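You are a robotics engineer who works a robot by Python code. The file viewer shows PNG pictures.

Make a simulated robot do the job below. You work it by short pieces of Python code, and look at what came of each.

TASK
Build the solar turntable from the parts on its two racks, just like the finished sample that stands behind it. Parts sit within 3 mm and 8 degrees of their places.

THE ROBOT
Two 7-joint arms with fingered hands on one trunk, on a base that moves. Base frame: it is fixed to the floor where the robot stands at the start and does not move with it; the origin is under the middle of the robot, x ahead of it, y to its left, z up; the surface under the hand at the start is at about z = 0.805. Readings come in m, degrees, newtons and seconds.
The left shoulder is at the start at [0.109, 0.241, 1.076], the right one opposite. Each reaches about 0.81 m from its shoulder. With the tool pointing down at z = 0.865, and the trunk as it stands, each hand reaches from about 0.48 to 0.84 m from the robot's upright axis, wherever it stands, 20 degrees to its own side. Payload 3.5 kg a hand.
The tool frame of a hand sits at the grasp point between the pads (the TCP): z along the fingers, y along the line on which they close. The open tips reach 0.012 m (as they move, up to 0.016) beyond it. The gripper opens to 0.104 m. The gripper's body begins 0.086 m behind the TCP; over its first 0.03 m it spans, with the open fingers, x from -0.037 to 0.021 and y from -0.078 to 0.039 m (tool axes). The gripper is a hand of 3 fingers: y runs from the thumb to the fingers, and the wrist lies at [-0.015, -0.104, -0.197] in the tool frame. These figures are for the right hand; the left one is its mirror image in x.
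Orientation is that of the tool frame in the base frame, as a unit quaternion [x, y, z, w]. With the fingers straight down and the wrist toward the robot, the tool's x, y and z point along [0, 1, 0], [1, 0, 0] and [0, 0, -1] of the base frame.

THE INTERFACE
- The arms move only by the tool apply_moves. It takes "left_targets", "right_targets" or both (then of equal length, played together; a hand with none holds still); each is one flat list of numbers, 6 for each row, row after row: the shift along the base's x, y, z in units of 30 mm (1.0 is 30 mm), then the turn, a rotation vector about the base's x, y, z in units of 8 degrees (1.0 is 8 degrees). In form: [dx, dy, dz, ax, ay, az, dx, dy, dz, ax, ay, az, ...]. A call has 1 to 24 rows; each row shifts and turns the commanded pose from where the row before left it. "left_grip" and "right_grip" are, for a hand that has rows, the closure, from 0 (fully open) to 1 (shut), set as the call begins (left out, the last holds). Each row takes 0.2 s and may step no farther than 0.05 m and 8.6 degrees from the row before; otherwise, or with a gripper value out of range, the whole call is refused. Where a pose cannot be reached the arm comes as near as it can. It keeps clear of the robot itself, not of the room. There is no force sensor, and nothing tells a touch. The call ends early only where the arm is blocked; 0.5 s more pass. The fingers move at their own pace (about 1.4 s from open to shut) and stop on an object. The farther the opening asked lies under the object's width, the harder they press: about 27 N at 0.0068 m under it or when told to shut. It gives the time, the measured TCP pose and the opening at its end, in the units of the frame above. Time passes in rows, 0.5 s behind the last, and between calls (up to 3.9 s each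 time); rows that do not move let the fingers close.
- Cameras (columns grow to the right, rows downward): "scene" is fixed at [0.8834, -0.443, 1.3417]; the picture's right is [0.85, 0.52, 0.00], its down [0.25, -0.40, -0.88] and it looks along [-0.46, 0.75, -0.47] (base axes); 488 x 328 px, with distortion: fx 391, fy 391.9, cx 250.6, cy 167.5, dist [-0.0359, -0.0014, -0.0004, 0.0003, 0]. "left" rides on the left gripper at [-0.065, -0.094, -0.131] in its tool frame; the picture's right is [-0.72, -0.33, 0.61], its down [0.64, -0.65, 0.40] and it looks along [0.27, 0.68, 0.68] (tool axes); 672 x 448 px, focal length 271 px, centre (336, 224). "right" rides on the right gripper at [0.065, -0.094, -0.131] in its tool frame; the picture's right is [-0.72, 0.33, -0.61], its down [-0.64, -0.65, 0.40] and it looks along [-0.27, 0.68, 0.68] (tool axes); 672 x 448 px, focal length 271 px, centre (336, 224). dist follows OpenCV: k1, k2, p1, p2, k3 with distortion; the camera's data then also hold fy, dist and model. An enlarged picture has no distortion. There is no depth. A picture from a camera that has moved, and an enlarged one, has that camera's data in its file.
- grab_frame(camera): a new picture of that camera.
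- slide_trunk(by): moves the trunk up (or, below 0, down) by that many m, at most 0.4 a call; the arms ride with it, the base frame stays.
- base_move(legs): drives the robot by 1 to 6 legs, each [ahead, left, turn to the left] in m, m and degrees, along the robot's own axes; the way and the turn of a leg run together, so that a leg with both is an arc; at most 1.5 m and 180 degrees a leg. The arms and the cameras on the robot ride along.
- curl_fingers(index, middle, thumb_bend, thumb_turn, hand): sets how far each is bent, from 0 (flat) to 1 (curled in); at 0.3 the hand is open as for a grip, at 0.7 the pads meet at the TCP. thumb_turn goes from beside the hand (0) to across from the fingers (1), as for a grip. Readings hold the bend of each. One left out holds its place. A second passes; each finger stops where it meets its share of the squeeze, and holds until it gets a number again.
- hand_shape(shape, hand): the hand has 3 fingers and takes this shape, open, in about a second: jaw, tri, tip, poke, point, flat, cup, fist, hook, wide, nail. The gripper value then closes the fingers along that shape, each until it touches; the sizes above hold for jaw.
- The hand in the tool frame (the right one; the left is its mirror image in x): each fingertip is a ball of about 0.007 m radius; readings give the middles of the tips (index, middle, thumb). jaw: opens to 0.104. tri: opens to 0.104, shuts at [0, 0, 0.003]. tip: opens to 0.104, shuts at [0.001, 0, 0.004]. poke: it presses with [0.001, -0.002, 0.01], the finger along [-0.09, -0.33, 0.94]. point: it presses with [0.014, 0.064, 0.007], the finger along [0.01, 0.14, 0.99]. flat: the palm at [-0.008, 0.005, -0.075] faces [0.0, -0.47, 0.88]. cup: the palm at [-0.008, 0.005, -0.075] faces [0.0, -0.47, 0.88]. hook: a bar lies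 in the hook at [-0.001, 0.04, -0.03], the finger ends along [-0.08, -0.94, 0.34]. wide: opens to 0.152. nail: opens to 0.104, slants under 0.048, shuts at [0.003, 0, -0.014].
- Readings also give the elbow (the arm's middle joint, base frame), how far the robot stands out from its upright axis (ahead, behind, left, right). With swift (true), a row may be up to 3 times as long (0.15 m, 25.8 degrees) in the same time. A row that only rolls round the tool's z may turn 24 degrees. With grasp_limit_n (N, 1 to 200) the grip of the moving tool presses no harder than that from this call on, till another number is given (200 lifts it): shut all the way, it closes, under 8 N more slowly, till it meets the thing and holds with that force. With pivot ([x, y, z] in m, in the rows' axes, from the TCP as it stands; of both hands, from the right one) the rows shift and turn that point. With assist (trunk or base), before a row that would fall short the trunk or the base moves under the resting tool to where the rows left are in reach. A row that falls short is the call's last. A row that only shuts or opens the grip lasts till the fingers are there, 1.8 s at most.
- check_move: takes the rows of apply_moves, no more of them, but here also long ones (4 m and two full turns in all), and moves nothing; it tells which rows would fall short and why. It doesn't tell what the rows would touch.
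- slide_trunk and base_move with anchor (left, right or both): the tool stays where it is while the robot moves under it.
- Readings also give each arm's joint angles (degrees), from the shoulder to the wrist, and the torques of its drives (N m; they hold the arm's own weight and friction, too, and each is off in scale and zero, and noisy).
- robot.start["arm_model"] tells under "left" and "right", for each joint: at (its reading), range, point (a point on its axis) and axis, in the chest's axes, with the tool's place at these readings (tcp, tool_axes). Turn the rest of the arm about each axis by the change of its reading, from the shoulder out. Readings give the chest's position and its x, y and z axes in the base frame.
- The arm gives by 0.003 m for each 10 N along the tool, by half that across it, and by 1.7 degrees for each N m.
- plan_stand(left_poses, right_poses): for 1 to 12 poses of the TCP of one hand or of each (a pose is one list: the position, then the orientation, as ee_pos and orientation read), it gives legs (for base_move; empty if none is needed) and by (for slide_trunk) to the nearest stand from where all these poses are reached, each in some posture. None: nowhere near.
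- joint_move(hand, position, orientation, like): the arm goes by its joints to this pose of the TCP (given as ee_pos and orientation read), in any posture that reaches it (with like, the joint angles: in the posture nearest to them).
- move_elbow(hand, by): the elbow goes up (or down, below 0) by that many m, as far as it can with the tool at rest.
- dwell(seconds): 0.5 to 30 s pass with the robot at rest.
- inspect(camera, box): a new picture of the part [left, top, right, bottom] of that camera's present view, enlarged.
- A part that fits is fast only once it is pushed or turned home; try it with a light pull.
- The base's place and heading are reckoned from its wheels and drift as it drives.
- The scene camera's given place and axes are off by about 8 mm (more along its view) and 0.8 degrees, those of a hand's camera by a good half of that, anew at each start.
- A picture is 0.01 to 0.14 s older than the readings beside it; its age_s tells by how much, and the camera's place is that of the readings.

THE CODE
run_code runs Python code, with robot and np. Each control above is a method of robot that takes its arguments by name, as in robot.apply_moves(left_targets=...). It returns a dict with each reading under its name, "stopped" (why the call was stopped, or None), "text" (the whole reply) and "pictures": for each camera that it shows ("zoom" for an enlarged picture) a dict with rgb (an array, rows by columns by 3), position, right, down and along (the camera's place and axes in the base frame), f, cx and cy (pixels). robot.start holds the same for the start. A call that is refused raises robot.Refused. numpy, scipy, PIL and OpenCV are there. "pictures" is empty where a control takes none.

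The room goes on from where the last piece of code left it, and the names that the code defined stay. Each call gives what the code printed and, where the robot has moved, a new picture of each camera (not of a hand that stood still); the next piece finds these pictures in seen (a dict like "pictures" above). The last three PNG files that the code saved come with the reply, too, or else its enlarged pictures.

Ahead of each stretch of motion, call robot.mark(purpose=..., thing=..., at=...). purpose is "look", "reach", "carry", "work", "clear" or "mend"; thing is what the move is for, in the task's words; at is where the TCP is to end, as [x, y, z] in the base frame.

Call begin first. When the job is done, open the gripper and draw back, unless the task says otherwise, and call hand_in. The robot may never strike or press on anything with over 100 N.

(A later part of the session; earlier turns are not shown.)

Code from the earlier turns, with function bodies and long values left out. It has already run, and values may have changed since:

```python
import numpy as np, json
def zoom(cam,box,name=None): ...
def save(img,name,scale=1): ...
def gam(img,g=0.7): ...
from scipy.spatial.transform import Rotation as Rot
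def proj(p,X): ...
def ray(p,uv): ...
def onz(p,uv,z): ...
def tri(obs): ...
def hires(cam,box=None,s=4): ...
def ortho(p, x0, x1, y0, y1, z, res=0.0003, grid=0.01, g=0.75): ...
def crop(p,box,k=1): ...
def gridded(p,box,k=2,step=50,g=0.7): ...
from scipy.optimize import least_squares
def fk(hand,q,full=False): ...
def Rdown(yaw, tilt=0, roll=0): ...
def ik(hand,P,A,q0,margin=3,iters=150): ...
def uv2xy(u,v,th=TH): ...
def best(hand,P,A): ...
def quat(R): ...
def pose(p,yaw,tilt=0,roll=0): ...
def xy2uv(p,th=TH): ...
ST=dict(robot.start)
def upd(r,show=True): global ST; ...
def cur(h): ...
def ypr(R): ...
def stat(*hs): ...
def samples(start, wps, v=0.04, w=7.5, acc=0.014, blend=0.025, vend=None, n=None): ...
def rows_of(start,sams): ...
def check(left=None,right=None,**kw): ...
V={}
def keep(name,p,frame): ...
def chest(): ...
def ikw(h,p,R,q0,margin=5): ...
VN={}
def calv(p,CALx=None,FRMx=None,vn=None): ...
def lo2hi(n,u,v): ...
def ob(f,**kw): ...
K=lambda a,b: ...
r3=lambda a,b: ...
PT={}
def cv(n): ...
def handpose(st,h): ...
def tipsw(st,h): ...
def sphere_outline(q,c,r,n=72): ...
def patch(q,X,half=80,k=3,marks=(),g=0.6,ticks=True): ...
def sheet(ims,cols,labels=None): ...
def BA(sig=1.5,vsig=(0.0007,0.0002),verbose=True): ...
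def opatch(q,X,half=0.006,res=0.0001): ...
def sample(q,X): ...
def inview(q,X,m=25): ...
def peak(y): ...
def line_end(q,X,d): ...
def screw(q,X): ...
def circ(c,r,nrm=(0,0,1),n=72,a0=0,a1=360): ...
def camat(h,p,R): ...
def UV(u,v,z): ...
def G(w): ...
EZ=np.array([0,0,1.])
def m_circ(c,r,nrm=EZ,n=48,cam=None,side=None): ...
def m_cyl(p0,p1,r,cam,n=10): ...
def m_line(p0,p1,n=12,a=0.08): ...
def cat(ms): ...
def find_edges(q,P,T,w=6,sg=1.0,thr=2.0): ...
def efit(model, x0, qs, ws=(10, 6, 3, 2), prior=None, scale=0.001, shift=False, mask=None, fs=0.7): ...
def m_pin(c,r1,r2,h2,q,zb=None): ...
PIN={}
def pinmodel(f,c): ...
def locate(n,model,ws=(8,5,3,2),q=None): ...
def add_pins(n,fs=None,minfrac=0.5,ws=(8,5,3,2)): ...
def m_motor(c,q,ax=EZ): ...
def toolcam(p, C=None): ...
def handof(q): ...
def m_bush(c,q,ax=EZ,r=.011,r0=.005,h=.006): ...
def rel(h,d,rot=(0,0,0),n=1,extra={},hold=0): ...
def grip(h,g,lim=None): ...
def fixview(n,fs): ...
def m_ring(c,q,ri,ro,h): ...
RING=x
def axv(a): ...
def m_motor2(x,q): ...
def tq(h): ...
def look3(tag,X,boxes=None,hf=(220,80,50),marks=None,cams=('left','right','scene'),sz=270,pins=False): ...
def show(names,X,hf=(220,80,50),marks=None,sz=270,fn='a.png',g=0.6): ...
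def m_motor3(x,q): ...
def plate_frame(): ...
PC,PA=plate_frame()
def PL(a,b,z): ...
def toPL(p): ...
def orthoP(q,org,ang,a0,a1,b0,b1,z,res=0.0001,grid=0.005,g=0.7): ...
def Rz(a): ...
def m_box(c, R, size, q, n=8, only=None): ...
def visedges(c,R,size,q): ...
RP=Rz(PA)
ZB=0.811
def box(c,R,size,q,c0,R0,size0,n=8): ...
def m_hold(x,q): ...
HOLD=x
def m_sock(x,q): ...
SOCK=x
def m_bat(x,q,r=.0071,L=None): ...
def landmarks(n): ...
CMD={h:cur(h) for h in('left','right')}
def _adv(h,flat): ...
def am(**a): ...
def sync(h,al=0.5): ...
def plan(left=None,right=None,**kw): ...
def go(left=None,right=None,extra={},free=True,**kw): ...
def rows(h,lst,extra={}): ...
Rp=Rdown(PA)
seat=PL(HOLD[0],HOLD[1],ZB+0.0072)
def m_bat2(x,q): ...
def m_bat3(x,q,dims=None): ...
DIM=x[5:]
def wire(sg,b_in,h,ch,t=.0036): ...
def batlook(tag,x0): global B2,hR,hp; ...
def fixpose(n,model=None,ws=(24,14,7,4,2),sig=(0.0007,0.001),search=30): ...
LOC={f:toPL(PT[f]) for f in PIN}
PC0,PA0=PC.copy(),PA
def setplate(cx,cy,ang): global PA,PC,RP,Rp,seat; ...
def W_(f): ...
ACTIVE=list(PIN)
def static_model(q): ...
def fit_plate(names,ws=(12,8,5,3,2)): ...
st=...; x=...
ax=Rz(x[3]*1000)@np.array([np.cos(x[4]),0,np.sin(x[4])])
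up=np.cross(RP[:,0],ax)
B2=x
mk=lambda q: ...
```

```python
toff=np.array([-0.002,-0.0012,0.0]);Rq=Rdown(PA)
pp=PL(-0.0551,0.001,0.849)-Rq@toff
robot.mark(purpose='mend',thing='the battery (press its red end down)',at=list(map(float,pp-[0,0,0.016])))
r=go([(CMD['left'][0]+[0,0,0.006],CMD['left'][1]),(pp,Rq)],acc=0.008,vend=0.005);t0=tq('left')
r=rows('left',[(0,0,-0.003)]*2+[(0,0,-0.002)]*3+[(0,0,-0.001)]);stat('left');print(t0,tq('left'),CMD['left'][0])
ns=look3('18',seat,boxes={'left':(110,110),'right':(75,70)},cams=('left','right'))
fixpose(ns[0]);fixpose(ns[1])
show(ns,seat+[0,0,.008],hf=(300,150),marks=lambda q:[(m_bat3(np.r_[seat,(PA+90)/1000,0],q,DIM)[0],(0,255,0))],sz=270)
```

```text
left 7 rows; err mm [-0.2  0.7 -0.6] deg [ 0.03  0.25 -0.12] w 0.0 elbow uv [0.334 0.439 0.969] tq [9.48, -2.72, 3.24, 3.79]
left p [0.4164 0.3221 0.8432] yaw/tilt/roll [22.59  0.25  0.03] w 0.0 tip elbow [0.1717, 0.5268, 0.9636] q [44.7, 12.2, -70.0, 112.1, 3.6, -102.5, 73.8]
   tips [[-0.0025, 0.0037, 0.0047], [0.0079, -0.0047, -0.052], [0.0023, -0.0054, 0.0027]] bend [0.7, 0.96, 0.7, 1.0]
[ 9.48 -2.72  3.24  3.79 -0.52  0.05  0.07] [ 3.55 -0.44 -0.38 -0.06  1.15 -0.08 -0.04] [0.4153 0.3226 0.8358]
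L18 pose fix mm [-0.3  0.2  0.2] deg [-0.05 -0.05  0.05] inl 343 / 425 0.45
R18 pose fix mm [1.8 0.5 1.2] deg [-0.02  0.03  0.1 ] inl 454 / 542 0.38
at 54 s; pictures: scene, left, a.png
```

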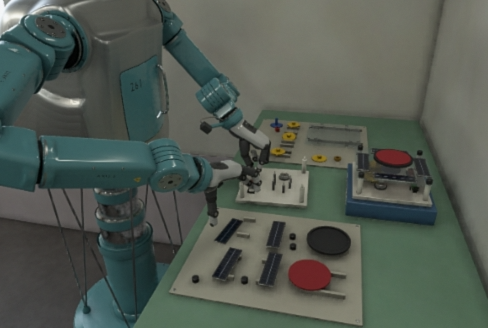

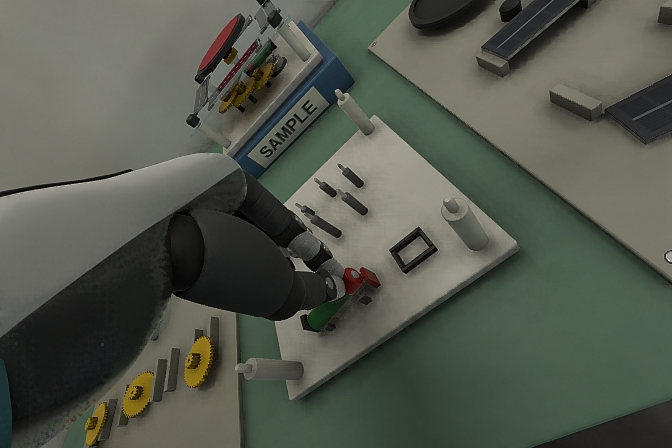

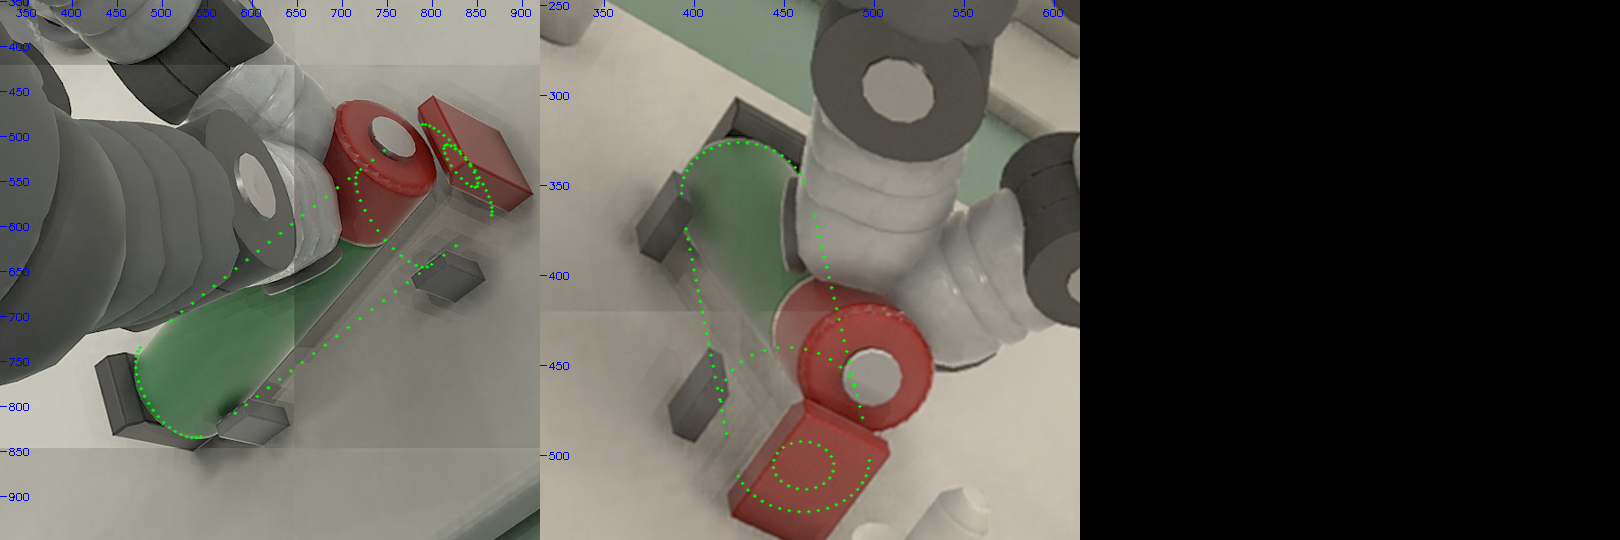

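```python
def m_redend(x,q):
    c=x[:3];ax=Rz(PA+90)@np.array([np.cos(x[3]),0,np.sin(x[3])]);cam=q['position'];r,L,band,nb,nr=DIM
    return cat([m_circ(c,r-.0002,ax,60,cam,'far'),m_circ(c-ax*nb,nr,ax,40),m_circ(c+ax*band,r,ax,30,cam,'near'),m_cyl(c,c+ax*L,r,cam,20),m_circ(c+ax*L,r-.0002,ax,40,cam,'near')])
for tag in('17','18'):
    x,st=efit(m_redend,np.r_[PL(-.0551,-.0056,.8311),-.273],[cv('L'+tag),cv('R'+tag)],ws=(6,4,2));print(tag,toPL(x[:3])*1000,np.degrees(x[3]),st)
    for n in('L'+tag,'R'+tag):
        q=cv(n);x1,s1=locate(n,lambda x_,q:m_redend(np.r_[PL(-.0551,-.0056,.8311),-.273],q),ws=(6,4,2));x2,s2=locate(n,lambda x_,q:box(PL(-.0551,-.0096,ZB),RP,(.01,.0036,.015),q,PL(-.0551,-.0096,ZB),RP,(.01,.0036,.015),12),ws=(6,4,2));print('  ',n,x1,x2,x1-x2)
```

```text
17 [-55.1895  -5.6237 831.0972] -15.564975251376918 [(79, 145, 0.58), (111, 145, 0.54)]
   L17 [-0.3116 -0.102 ] [-0.3932 -2.0144] [0.0816 1.9124]
   R17 [-0.733  -0.2188] [0.3097 0.656 ] [-1.0427 -0.8749]
18 [-54.5651  -5.3609 830.7006] -15.61644773324059 [(65, 145, 0.58), (79, 145, 0.56)]
   L18 [ 1.2449 -0.188 ] [ 0.756  -1.8463] [0.4889 1.6583]
   R18 [2.5494 3.1325] [0.3029 0.6933] [2.2465 2.4392]
at 54 s; pictures: none, as the robot has not moved
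```

```python
axb=Rz(PA+90)@np.array([np.cos(-.273),0,np.sin(-.273)]);upb=np.cross(RP[:,0],axb);cb=PL(-.0548,.0183,.8243)
Rt=Rdown(PA,0,-15.6);print(Rt[:,0],axb)
pg=cb-0.002*axb+0.0008*upb-Rt@np.array([0.0025,-0.0005,0.004])
robot.mark(purpose='mend',thing='the battery (grip it anew with three fingers)',at=list(map(float,pg)))
r=go([(CMD['left'][0]+[0,0,0.022],CMD['left'][1]),(pg+upb*0.045,Rt)],acc=0.01)
r=upd(robot.hand_shape(shape='jaw',hand='left'))
r=go([(pg+upb*0.04,Rt),(pg+upb*0.02,Rt),(pg,Rt)],extra=dict(left_grip=G(0.026)),acc=0.003,v=0.009,vend=0.004);stat('left')
ns=look3('19',seat,boxes={'left':(110,110),'right':(75,70)},cams=('left','right'))
fixpose(ns[0]);fixpose(ns[1]);hp,hR=handof(cv(ns[0]))
T=np.array(ST['left_fingertips'])@hR.T+hp;print([(((t-cb)@np.stack([RP[:,0],axb,upb],1))*1000).round(1) for t in T])
show(ns,seat+[0,0,.008],hf=(300,150),marks=lambda q:[(m_bat3(B2,q,DIM)[0],(0,255,0))],sz=270)
```

```text
[-0.3679  0.8901 -0.2689] [-0.3678  0.89   -0.2696]
left 6 rows; err mm [ 0.4 -0.1  0.9] deg [-0.01  0.12  0.09] w 0.0 elbow uv [0.307 0.505 0.964] tq [9.28, -0.51, 3.48, 3.39]
left 8 rows; err mm [-1.5  0.2  0.1] deg [ 0.01  0.12 -0.01] w 0.0261 elbow uv [0.293 0.499 0.955] tq [8.1, -0.71, 3.11, 3.95]
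left p [0.4089 0.3337 0.8302] yaw/tilt/roll [ 22.47  -0.11 -15.55] w 0.0261 jaw elbow [0.1147, 0.5668, 0.9547] q [36.2, 23.0, -63.9, 119.2, 5.1, -84.9, 78.3]
   tips [[-0.0062, 0.02, 0.0045], [0.0108, 0.0209, 0.0048], [0.0003, -0.0211, 0.0033]] bend [0.6, 0.6, 0.6, 1.0]
L19 pose fix mm [-0.2  0.9  0.3] deg [-0.01 -0.08  0.12] inl 332 / 395 0.45
R19 pose fix mm [0.4 0.3 0.3] deg [-0.03  0.01  0.02] inl 418 / 499 0.39
[array([ 18.9, -10.4,   1.3]), array([19.7,  6.6,  1. ]), array([-22.2,  -3.9,   2.5])]
at 59 s; pictures: scene, left, a.png
```

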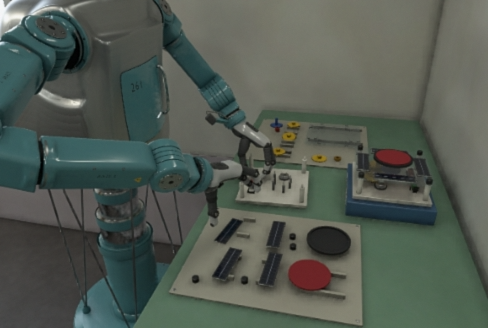

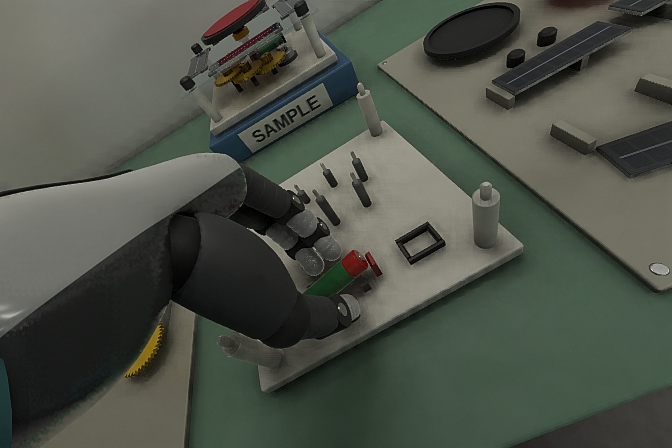

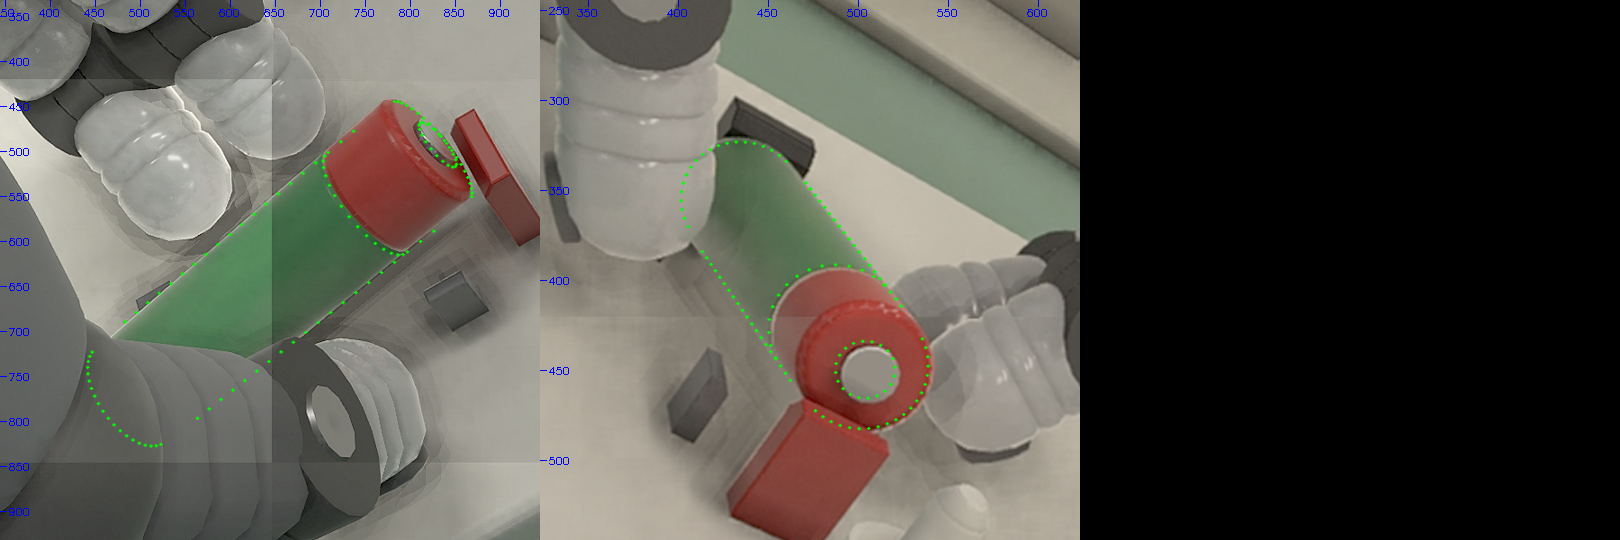

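```python
d=0.0014*RP[:,0]-0.0013*upb
r=rows('left',[d,(0,0,0),(0,0,0),(0,0,0)],extra=dict(left_grip=1.0,grasp_limit_n=14));stat('left');t0=tq('left')
piv=PL(-.0551,.040,.811);p0,R0=CMD['left'];wp=[]
for a in(1.5,3,4.5):
    Q=Rot.from_rotvec(-RP[:,0]*np.radians(a)).as_matrix();wp.append((piv+Q@(p0-piv)-RP[:,1]*0.00018*a,Q@R0))
r=am(left_targets=rows_of(CMD['left'],wp));stat('left');print(t0,tq('left'))
ns=look3('20',seat,boxes={'left':(110,110),'right':(75,70),'scene':(46,34)})
keep('S20',hires('scene',[228,145,320,212],6),1);fit_plate(['S20'])
fixpose(ns[0]);fixpose(ns[1]);hp,hR=handof(cv(ns[0]))
x,st=efit(lambda x,q:m_bat3(x,q,DIM),np.r_[cb+[0,0,.0015],(PA+90)/1000,-0.33],[cv(n) for n in ns[:2]],ws=(16,10,6,4,2));B2=x;print(toPL(x[:3]),x[3]*1000-90-PA,np.degrees(x[4]),st)
show(ns[:2],seat+[0,0,.008],hf=(300,150),marks=lambda q:[(m_bat3(B2,q,DIM)[0],(0,255,0))],sz=270)
```

```text
left p [0.4106 0.3343 0.8281] yaw/tilt/roll [ 22.47  -0.11 -15.55] w 0.0112 jaw elbow [0.1147, 0.5668, 0.9547] q [36.1, 23.0, -64.0, 118.7, 5.1, -84.4, 78.3]
   tips [[-0.0071, 0.0103, 0.0033], [0.0107, 0.0112, 0.004], [-0.0004, -0.0122, 0.0029]] bend [0.67, 0.67, 0.66, 1.0]
left p [0.4123 0.3347 0.8307] yaw/tilt/roll [ 22.5    0.12 -19.87] w 0.0105 jaw elbow [0.1011, 0.5758, 0.9522] q [34.3, 25.2, -62.2, 119.8, 5.7, -79.4, 79.6]
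   tips [[-0.0066, 0.0113, 0.0049], [0.0107, 0.0111, 0.0046], [-0.0001, -0.0128, 0.0022]] bend [0.67, 0.67, 0.65, 1.0]
[ 8.52 -0.78  3.68  3.99 -0.74  0.34  0.03] [ 7.87  0.33  3.33  4.28 -0.32  0.5   0.03]
plate [0.4669 0.3404] 22.25 moved mm [ 1.  -2.2] deg 1.84 [(518, 612, 0.47)]
L20 pose fix mm [ 0.2 -0.7 -0.4] deg [ 0.16 -0.02  0.06] inl 337 / 394 0.46
R20 pose fix mm [0.4 0.1 0.3] deg [-0.    0.03  0.02] inl 434 / 509 0.39
[-0.0547  0.0172  0.8273] 0.7498196176372751 -18.768912445203483 [(64, 115, 0.61), (81, 115, 0.53)]
at 61 s; pictures: scene, left, a.png
```

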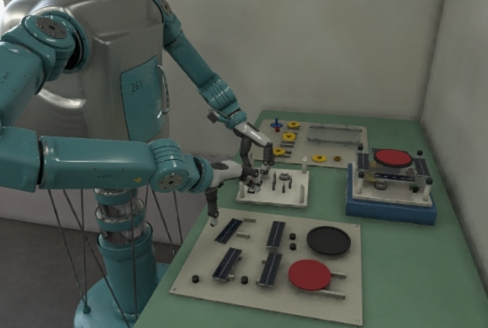

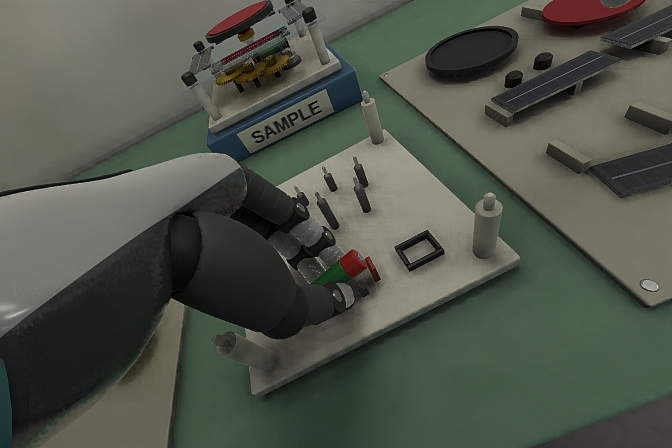

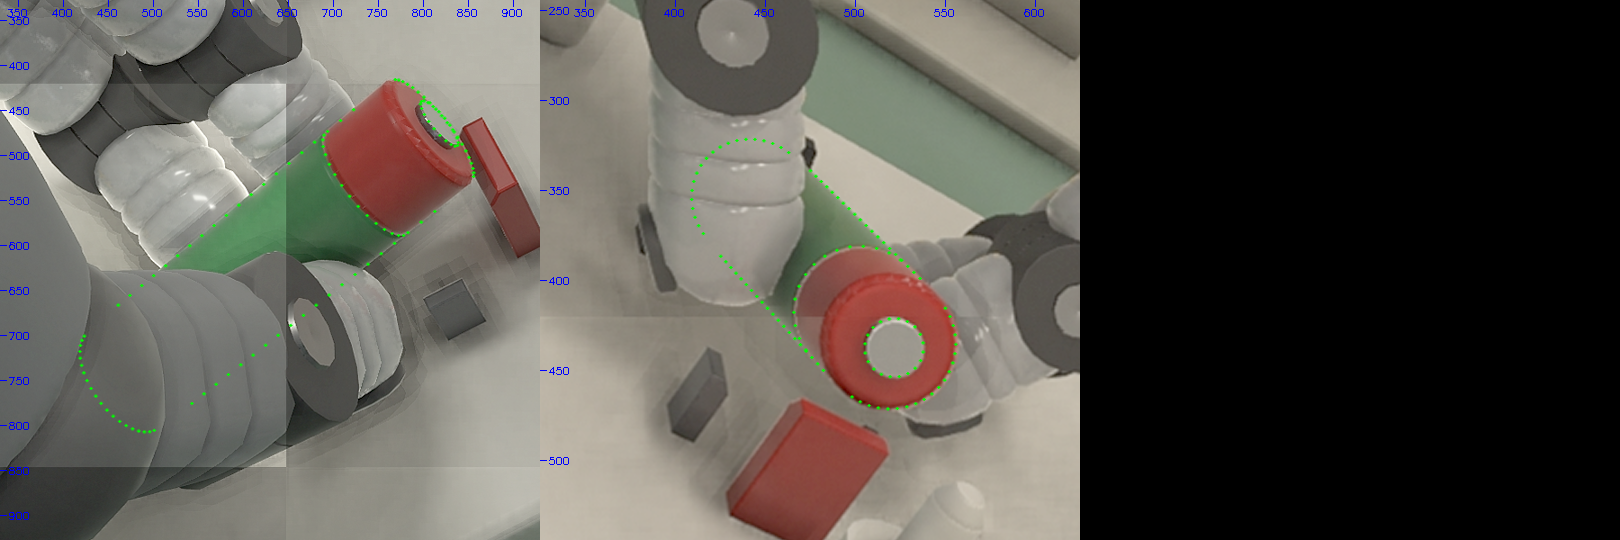

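```python
def part_to(h,hp,hR,pc,pR,tc,tR):
    # new commanded pose, so that the held part goes from (pc,pR) to (tc,tR)
    Q=tR@pR.T;p1=tc+Q@(hp-pc);p0,R0=CMD[h]
    return p0+(p1-hp),Q@R0
def batR(x): 
    ax=Rz(x[3]*1000)@np.array([np.cos(x[4]),0,np.sin(x[4])]);a=np.cross(ax,EZ);a/=np.linalg.norm(a);return np.stack([a,ax,np.cross(a,ax)],1)
off=hR.T@(B2[:3]-hp)
w1=part_to('left',hp,hR,B2[:3],batR(B2),PL(-.0551,.0185,0.8355),RP)
r=go([(CMD['left'][0]+[0,0,0.011]-0.0005*RP[:,1],CMD['left'][1]),w1],acc=0.006,vend=0.004,free=False)
def batlook(tag,x0):
    global hp,hR,B2,off
    ns=look3(tag,seat,boxes={'left':(120,110),'right':(75,70)},cams=('left','right'))
    keep('S'+tag,hires('scene',[228,145,320,212],6),1);fit_plate(['S'+tag])
    fixpose(ns[0]);fixpose(ns[1]);hp,hR=handof(cv(ns[0]))
    x,st=efit(lambda x,q:m_bat3(x,q,DIM),np.r_[hp+hR@off,x0],[cv(n) for n in ns],ws=(16,10,6,4,2));B2=x
    print('hand',toPL(hp),'cmd',toPL(CMD['left'][0]),'bat',toPL(x[:3]),'yaw',x[3]*1000-90-PA,'pitch',np.degrees(x[4]),st,tq('left'))
    show(ns,seat+[0,0,.008],hf=(330,150),marks=lambda q:[(m_bat3(B2,q,DIM)[0],(0,255,0))],sz=270)
batlook('21',[(PA+90)/1000,0])
```

```text
left 9 rows; err mm [ 1.2 -2.1  0.8] deg [-0.04 -0.06 -0.3 ] w 0.0105 elbow uv [0.325 0.458 0.965] tq [9.68, -2.09, 3.13, 3.6]
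plate [0.4669 0.3404] 22.25 moved mm [ 1.1 -2.2] deg 1.84 [(501, 612, 0.45)]
L21 pose fix mm [0.1 0.4 0.2] deg [-0.2  -0.15  0.05] inl 338 / 417 0.46
R21 pose fix mm [0.4 0.3 0.3] deg [-0.03  0.    0.03] inl 447 / 529 0.37
hand [-0.0554  0.0156  0.8383] cmd [-0.0545  0.016   0.838 ] bat [-0.0557  0.0191  0.8356] yaw -0.7296502190121252 pitch -0.8388834393438531 [(62, 115, 0.59), (92, 115, 0.54)] [ 9.68 -2.09  3.13  3.6  -0.42  0.08  0.  ]
at 63 s; pictures: scene, left, a.png
```

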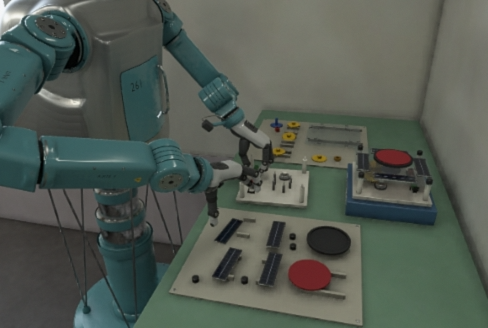

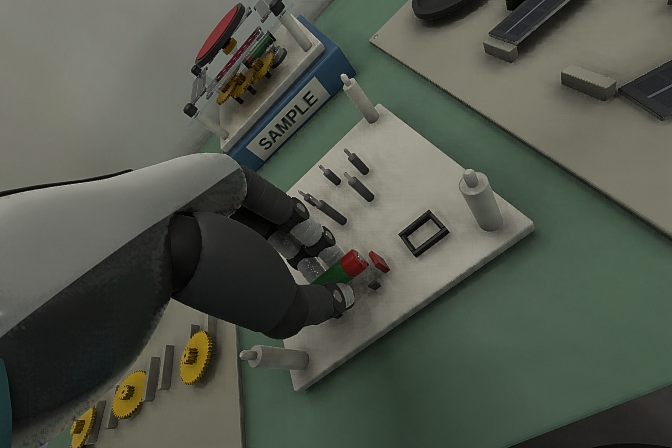

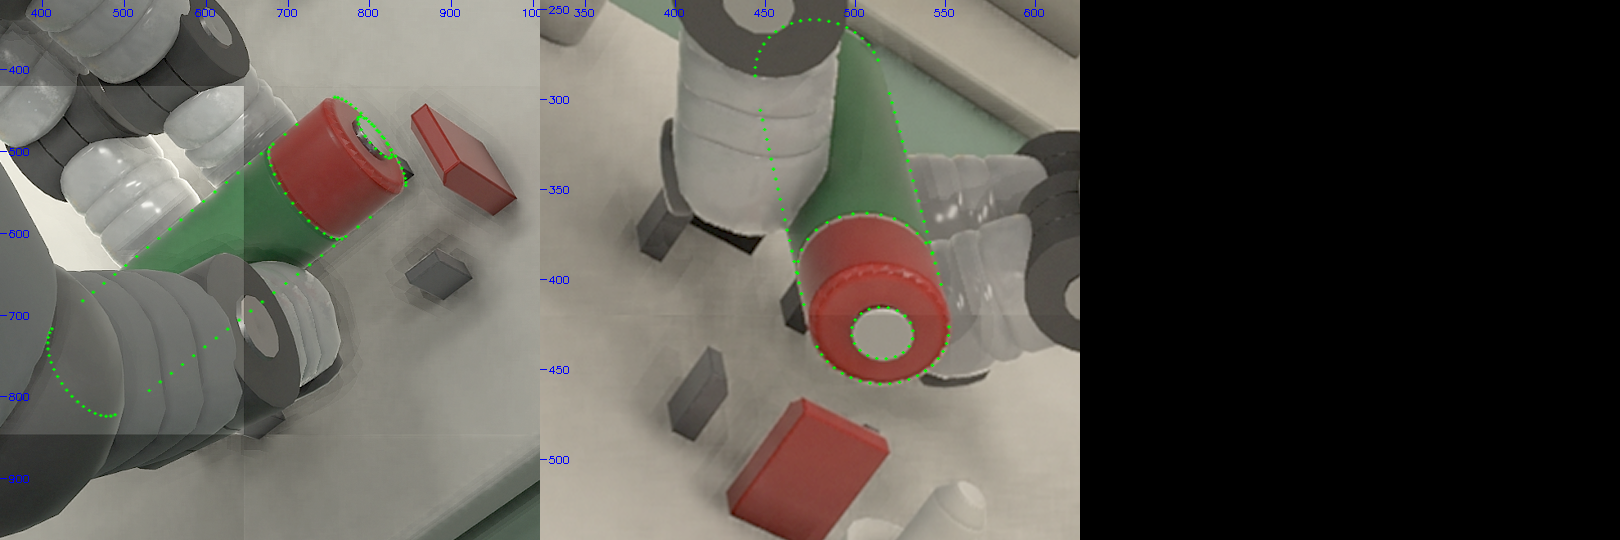

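```python
off=hR.T@(B2[:3]-hp)
w1=part_to('left',hp,hR,B2[:3],batR(B2),PL(-.0551,.0186,0.8345),RP)
wp=[w1]+[(w1[0]-EZ*0.0015*i,w1[1]) for i in(1,2,3,4)]
r=am(left_targets=rows_of(CMD['left'],wp))
batlook('22',[(PA+90)/1000,0])
```

```text
plate [0.4669 0.3404] 22.25 moved mm [ 1.1 -2.2] deg 1.84 [(508, 612, 0.46)]
L22 pose fix mm [-0.  -0.   1.4] deg [-0.07 -0.09  0.08] inl 308 / 374 0.47
R22 pose fix mm [0.4 0.2 0.2] deg [-0.02  0.01  0.02] inl 431 / 515 0.37
hand [-0.0546  0.0151  0.8311] cmd [-0.0538  0.0154  0.8308] bat [-0.0547  0.0188  0.8284] yaw 0.24975773811220847 pitch 0.38570813847991986 [(71, 115, 0.63), (73, 115, 0.61)] [ 8.92 -1.8   3.38  3.44 -0.5   0.01  0.  ]
at 64 s; pictures: scene, left, a.png
```

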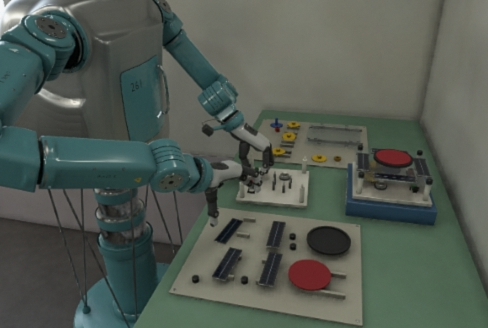

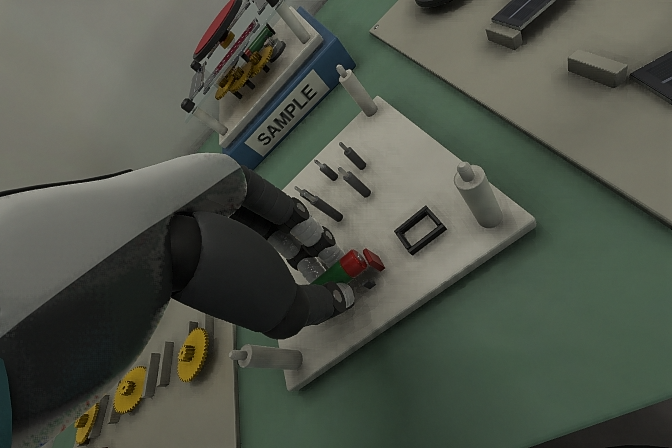

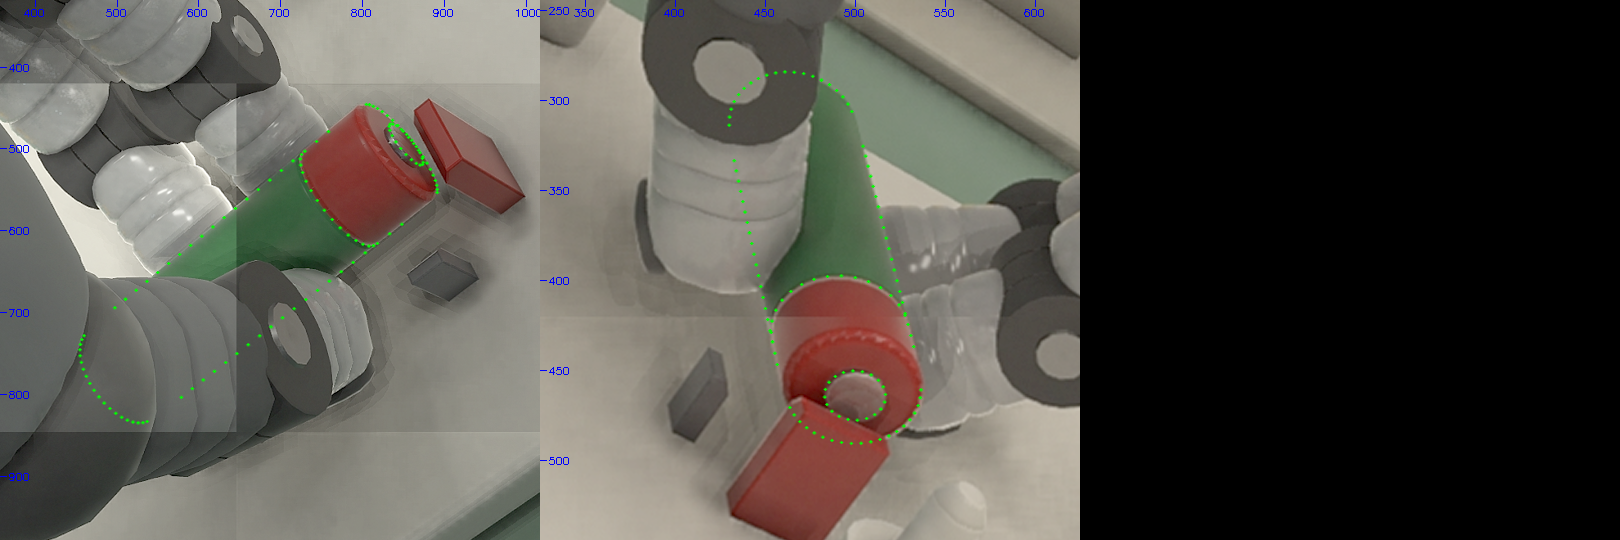

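```python
off=hR.T@(B2[:3]-hp)
d=RP@np.array([-0.0003,-0.0001,0])
r=rows('left',[(d[0],d[1],-0.0015),(0,0,-0.0015),(0,0,-0.0015)]);stat('left')
batlook('23',[(PA+90)/1000,0])
```

```text
left p [0.4105 0.3324 0.8284] yaw/tilt/roll [22.59  0.16 -0.44] w 0.0108 jaw elbow [0.1578, 0.5354, 0.9601] q [42.4, 14.8, -69.8, 112.5, 2.3, -99.5, 73.6]
   tips [[-0.006, 0.011, 0.0039], [0.0114, 0.0107, 0.0036], [-0.0001, -0.0128, 0.0022]] bend [0.68, 0.68, 0.65, 1.0]
plate [0.4669 0.3404] 22.25 moved mm [ 1.1 -2.2] deg 1.85 [(511, 612, 0.46)]
L23 pose fix mm [0.8 1.  0. ] deg [-0.12 -0.09  0.01] inl 304 / 372 0.49
R23 pose fix mm [0.4 0.1 0.2] deg [-0.02  0.01  0.03] inl 428 / 510 0.39
hand [-0.0546  0.0144  0.8273] cmd [-0.0541  0.0154  0.8263] bat [-0.0551  0.0183  0.8249] yaw 2.25071349134738 pitch 1.0646255327182768 [(64, 115, 0.59), (67, 115, 0.5)] [ 7.81 -1.47  2.73  2.86 -0.29  0.01  0.03]
at 65 s; pictures: scene, left, a.png
```

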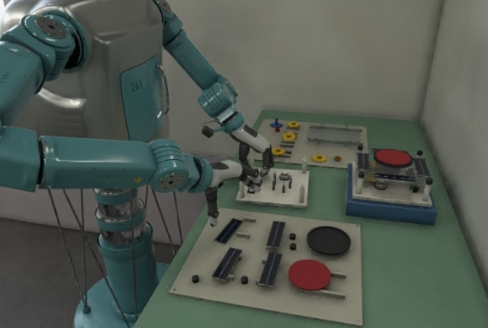

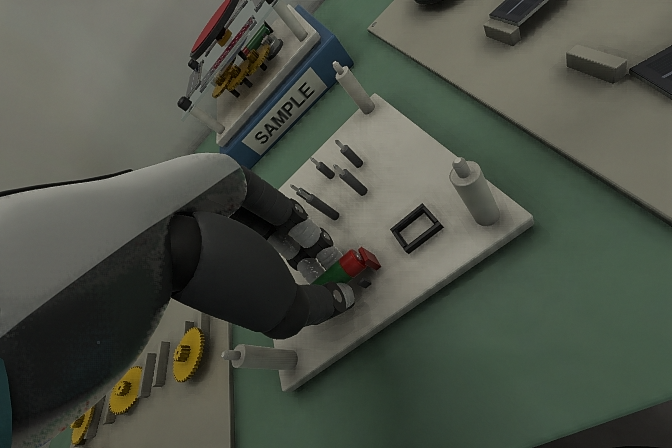

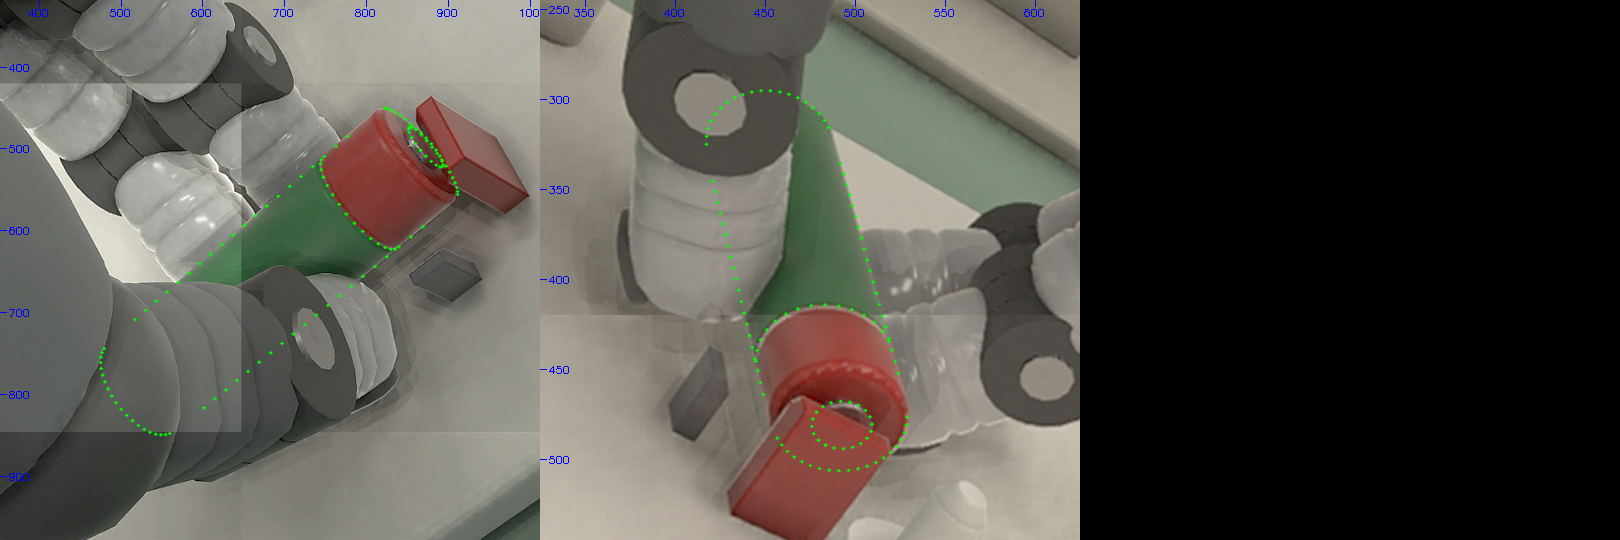

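```python
r=rows('left',[(0,0,0.0007),(0,0,0)],extra=dict(left_grip=G(0.026)))
off=off+np.array([0,0,0.006])
batlook('24',[(PA+90)/1000,0])
```

```text
plate [0.4669 0.3404] 22.25 moved mm [ 1.1 -2.2] deg 1.84 [(514, 612, 0.47)]
L24 pose fix mm [ 0.6  0.8 -0.4] deg [-0.09 -0.13  0.02] inl 302 / 375 0.47
R24 pose fix mm [0.3 0.2 0.2] deg [-0.01  0.01  0.02] inl 411 / 504 0.38
hand [-0.0548  0.0145  0.8268] cmd [-0.0541  0.0154  0.827 ] bat [-0.0534  0.0194  0.8175] yaw -1.0999271875216934 pitch 0.6058442018277085 [(24, 115, 0.56), (14, 115, 0.54)] [ 9.55 -1.69  3.4   3.93 -0.46  0.15  0.03]
at 66 s; pictures: scene, left, a.png
```

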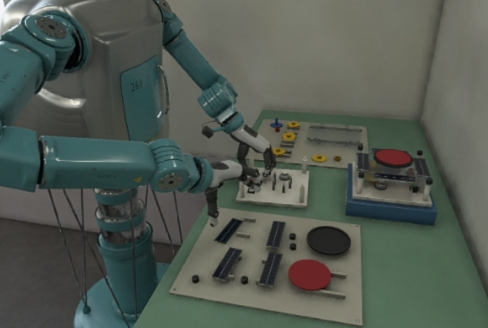

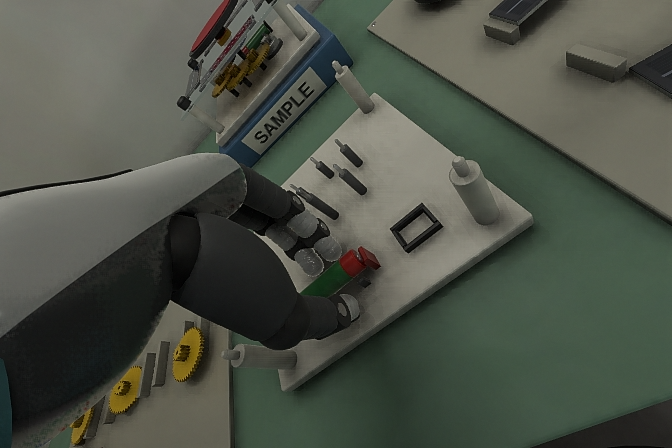

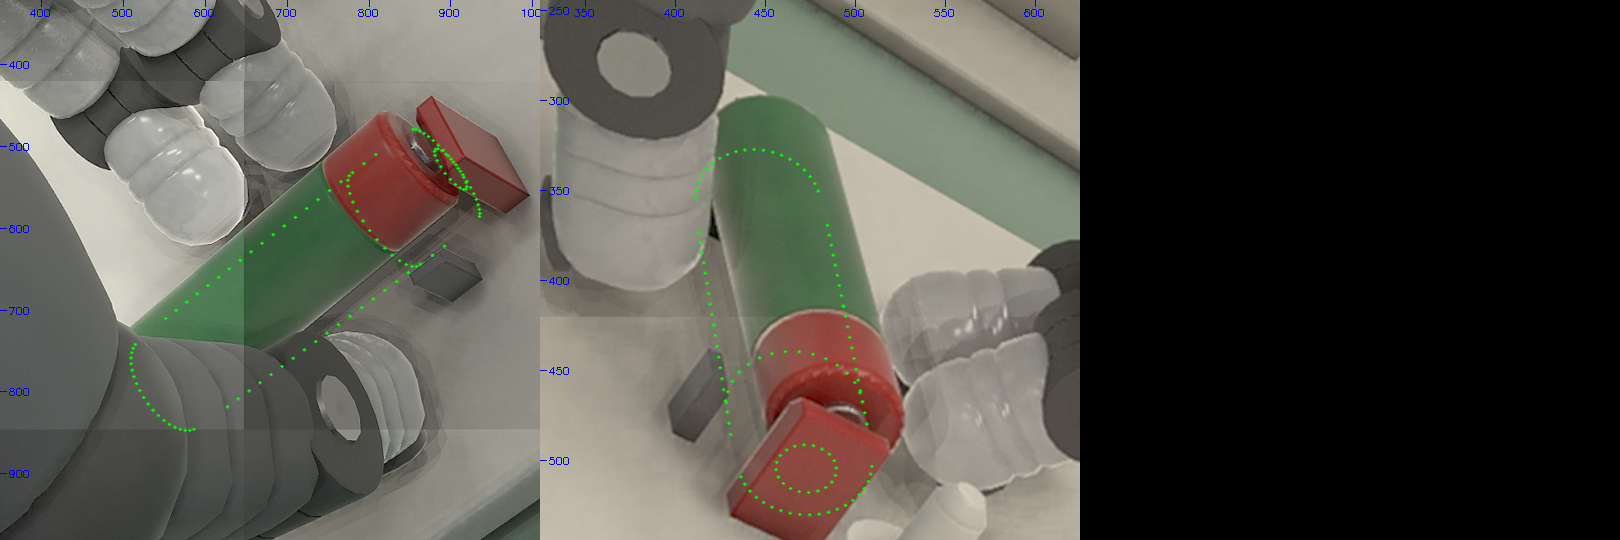

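```python
robot.mark(purpose='work',thing='press the battery home in its holder',at=list(map(float,seat+[0,0,0.0155])))
d=RP@np.array([-0.0015,0.0016,0])
rows('left',[(0,0,0.009),(d[0],d[1],0.009)])
t0=tq('left')
r=rows('left',[(0,0,0),(0,0,-0.002),(0,0,-0.003)]+[(0,0,-0.0025)]*4+[(0,0,-0.0015)],extra=dict(left_grip=1.0,grasp_limit_n=25));stat('left');print(t0)
hp0=hp;off=np.array([0.0022,0.001,0.0155])
batlook('25',[(PA+90)/1000,0])
show(['L25','R25'],seat+[0,0,.004],hf=(300,150),marks=lambda q:[(m_bat3(np.r_[PL(-.0551,.0185,ZB+.0071),(PA+90)/1000,0],q,DIM)[0],(0,255,0))],sz=270)
```

```text
left p [0.4091 0.3345 0.8342] yaw/tilt/roll [22.43  0.48 -0.51] w 0.0 jaw elbow [0.1566, 0.535, 0.961] q [43.0, 15.3, -69.7, 114.1, 2.9, -100.5, 73.8]
   tips [[-0.0061, 0.0032, 0.0041], [0.0106, -0.001, 0.0011], [0.0006, -0.0054, 0.0036]] bend [0.7, 0.73, 0.7, 1.0]
[ 9.8  -2.47  3.29  3.89 -0.37  0.05  0.04]
plate [0.4669 0.3403] 22.26 moved mm [ 1.1 -2.3] deg 1.85 [(505, 612, 0.47)]
L25 pose fix mm [-0.1  0.1 -0.7] deg [-0.17 -0.04 -0.01] inl 321 / 389 0.47
R25 pose fix mm [0.4 0.1 0.2] deg [-0.02  0.    0.03] inl 455 / 537 0.38
hand [-0.0551  0.0167  0.8343] cmd [-0.0556  0.017   0.8285] bat [-0.0547  0.0188  0.8193] yaw 0.5171862923062314 pitch 3.8282270863970704 [(42, 115, 0.54), (33, 115, 0.64)] [ 3.46 -0.2  -0.07  1.46  0.91 -0.16 -0.06]
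at 70 s; pictures: scene, left, a.png
```

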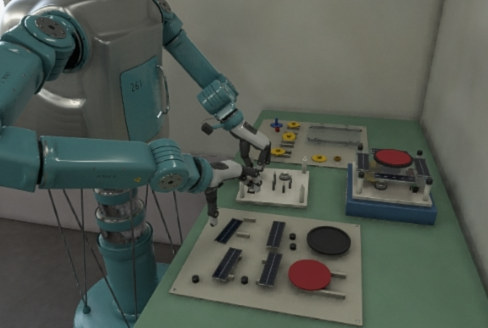

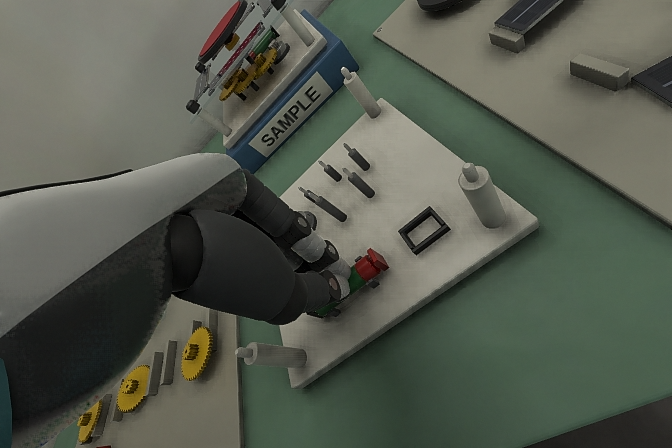

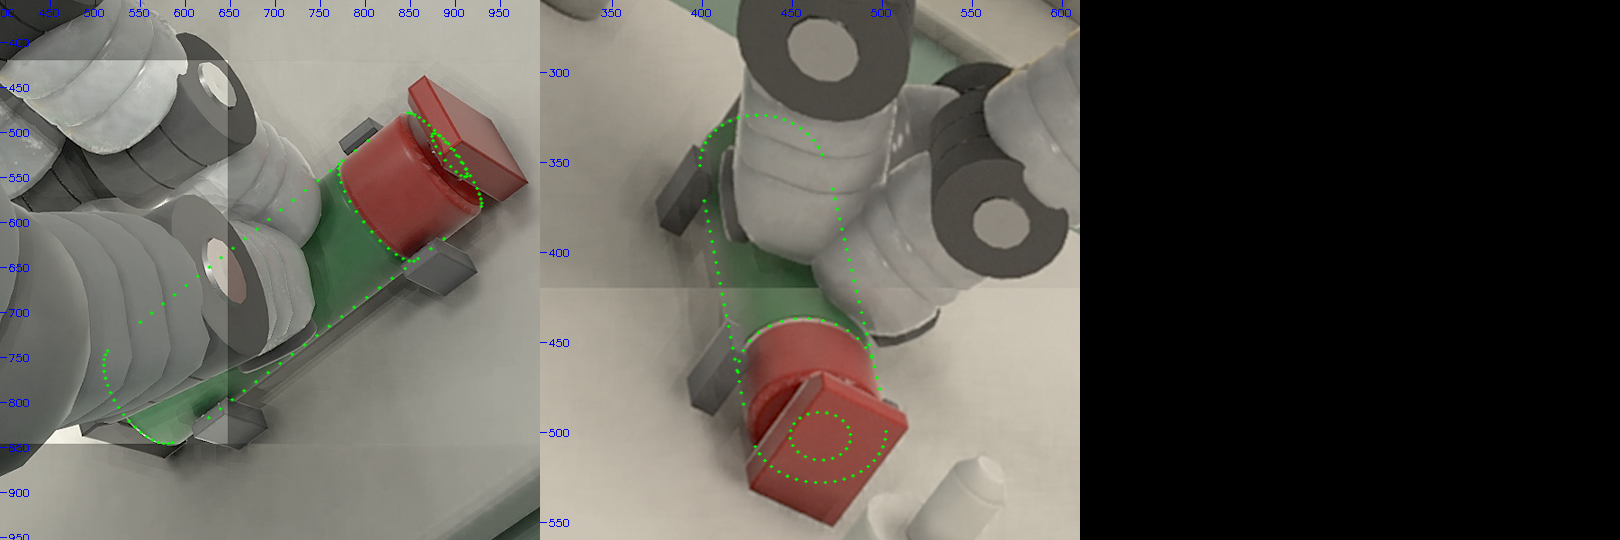

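```python
sc=tri([(cv('S0'),(703.8,160.5)),(cv('R4'),(446,171)),(cv('R11'),(204,170))]);print(sc)
def m_sw(x,q,dims=None,x0=None):
    c=x[:3];R=Rz(x[3]*1000);sx,sy,sz,bh=x[4:] if dims is None else dims
    return cat([box(c,R,(sx,sy,sz),q,SW0[:3],Rz(SW0[3]*1000),(.012,.018,.014)),m_circ(c+EZ*(sz+bh),.003,n=16)])
best_=None
for yaw in range(20,70,8):
    SW0=np.r_[sc[0][:2],0.8038,yaw/1000,.012,.018,.014,.003]
    x,st=efit(m_sw,SW0,[cv(n) for n in('S0','R4','R11','L0')],ws=(8,5,3,2),prior=[.003,.003,.0005,.01,.002,.002,.002,.001]);sc_=sum(s_[0] for s_ in st)
    if best_ is None or sc_>best_[0]: best_=(sc_,x,st)
print(best_);SW=best_[1];SW0=SW
save(sheet([patch(cv(n),SW[:3]+[0,0,.008],hf,200/hf,[(m_sw(SW,cv(n))[0],(0,255,0))]) for n,hf in(('S0',30),('R4',60),('R11',60),('L0',60))],4),'a.png')
```

```text
(array([0.2956, 0.6754, 0.8205]), array([0.0004, 0.0002, 0.0003]))
(272, array([0.2961, 0.6745, 0.8042, 0.0464, 0.0119, 0.0179, 0.0135, 0.004 ]), [(79, 88, 0.51), (78, 88, 0.47), (79, 88, 0.38), (36, 88, 0.52)])
at 70 s; pictures: a.png
```

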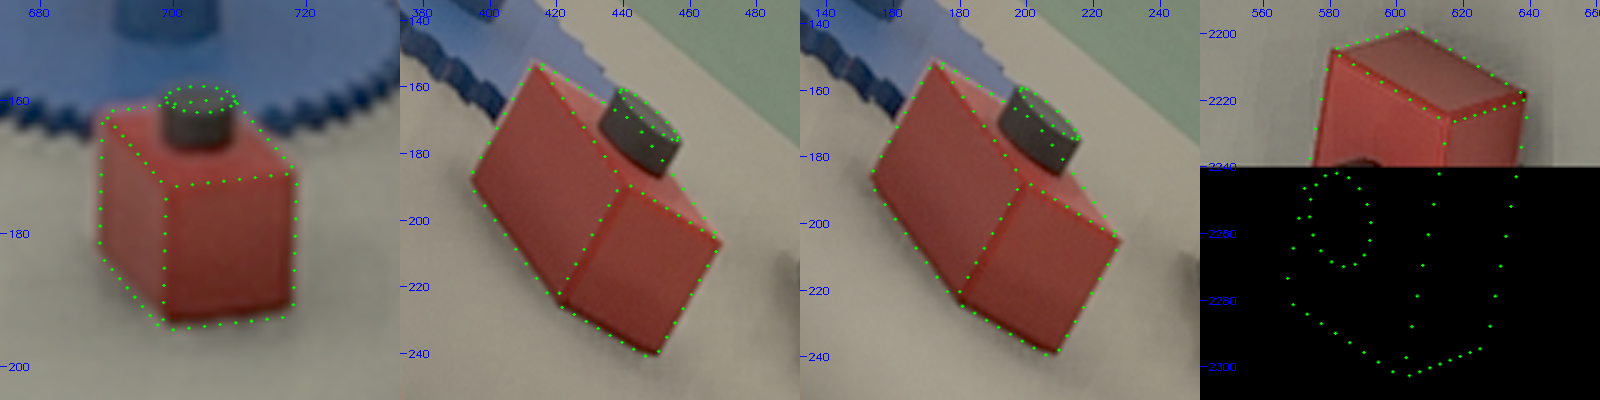

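```python
Rs=Rdown(46.4);pg=np.r_[SW[:2],0.8038+0.0118]-Rs@np.array([0.0022,-0.0005,0.004])
p0,R0=CMD['left']
robot.mark(purpose='reach',thing='the switch',at=list(map(float,pg)))
wp=[(np.r_[p0[:2],0.89],R0),(np.r_[pg[:2],0.89],Rs),(pg+[0,0,0.028],Rs)]
r=check(wp)
r=go(wp,extra=dict(left_grip=G(0.03)),vend=0.008)
keep('R26',hires('right',[190,0,340,210],6),1);keep('L26',hires('left',[260,200,480,448],6),1);keep('S26',hires('scene',[228,110,320,212],6),1)
fit_plate(['S26']);fixpose('R26')
x,st=efit(lambda x,q:m_bat3(x,q,DIM),np.r_[PL(-.0551,.0185,ZB+.0071),(PA+90)/1000,0],[cv('R26'),cv('S26')],ws=(6,4,2),prior=[.001]*3+[.002,.05]);print(toPL(x[:3]),x[3]*1000-90-PA,np.degrees(x[4]),st)
save(sheet([patch(cv('R26'),seat,130,2.3,[(m_bat3(x,cv('R26'),DIM)[0],(0,255,0))]),patch(cv('L26'),SW[:3],500,.6,[(m_sw(SW,cv('L26'))[0],(0,255,0))])],2),'a.png')
```

```text
14 rows: every row is in reach
left fingertips at the last pose, as now bent (base frame): [[0.305, 0.67, 0.844], [0.29, 0.679, 0.847], [0.294, 0.668, 0.845]]
left 15 rows; err mm [-1.  -0.5  0.2] deg [-0.21  0.09 -0.19] w 0.0272 elbow uv [0.194 0.682 1.093] tq [5.66, 8.13, 4.56, 1.65]
plate [0.4669 0.3403] 22.28 moved mm [ 1.1 -2.3] deg 1.87 [(512, 612, 0.46)]
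R26 pose fix mm [0.6 0.2 0.4] deg [-0.05  0.    0.05] inl 502 / 581 0.39
[-0.0548  0.0196  0.8176] 0.27391938048641506 0.06911016794554956 [(64, 115, 0.38), (38, 115, 0.66)]
at 74 s; pictures: scene, left, a.png
```

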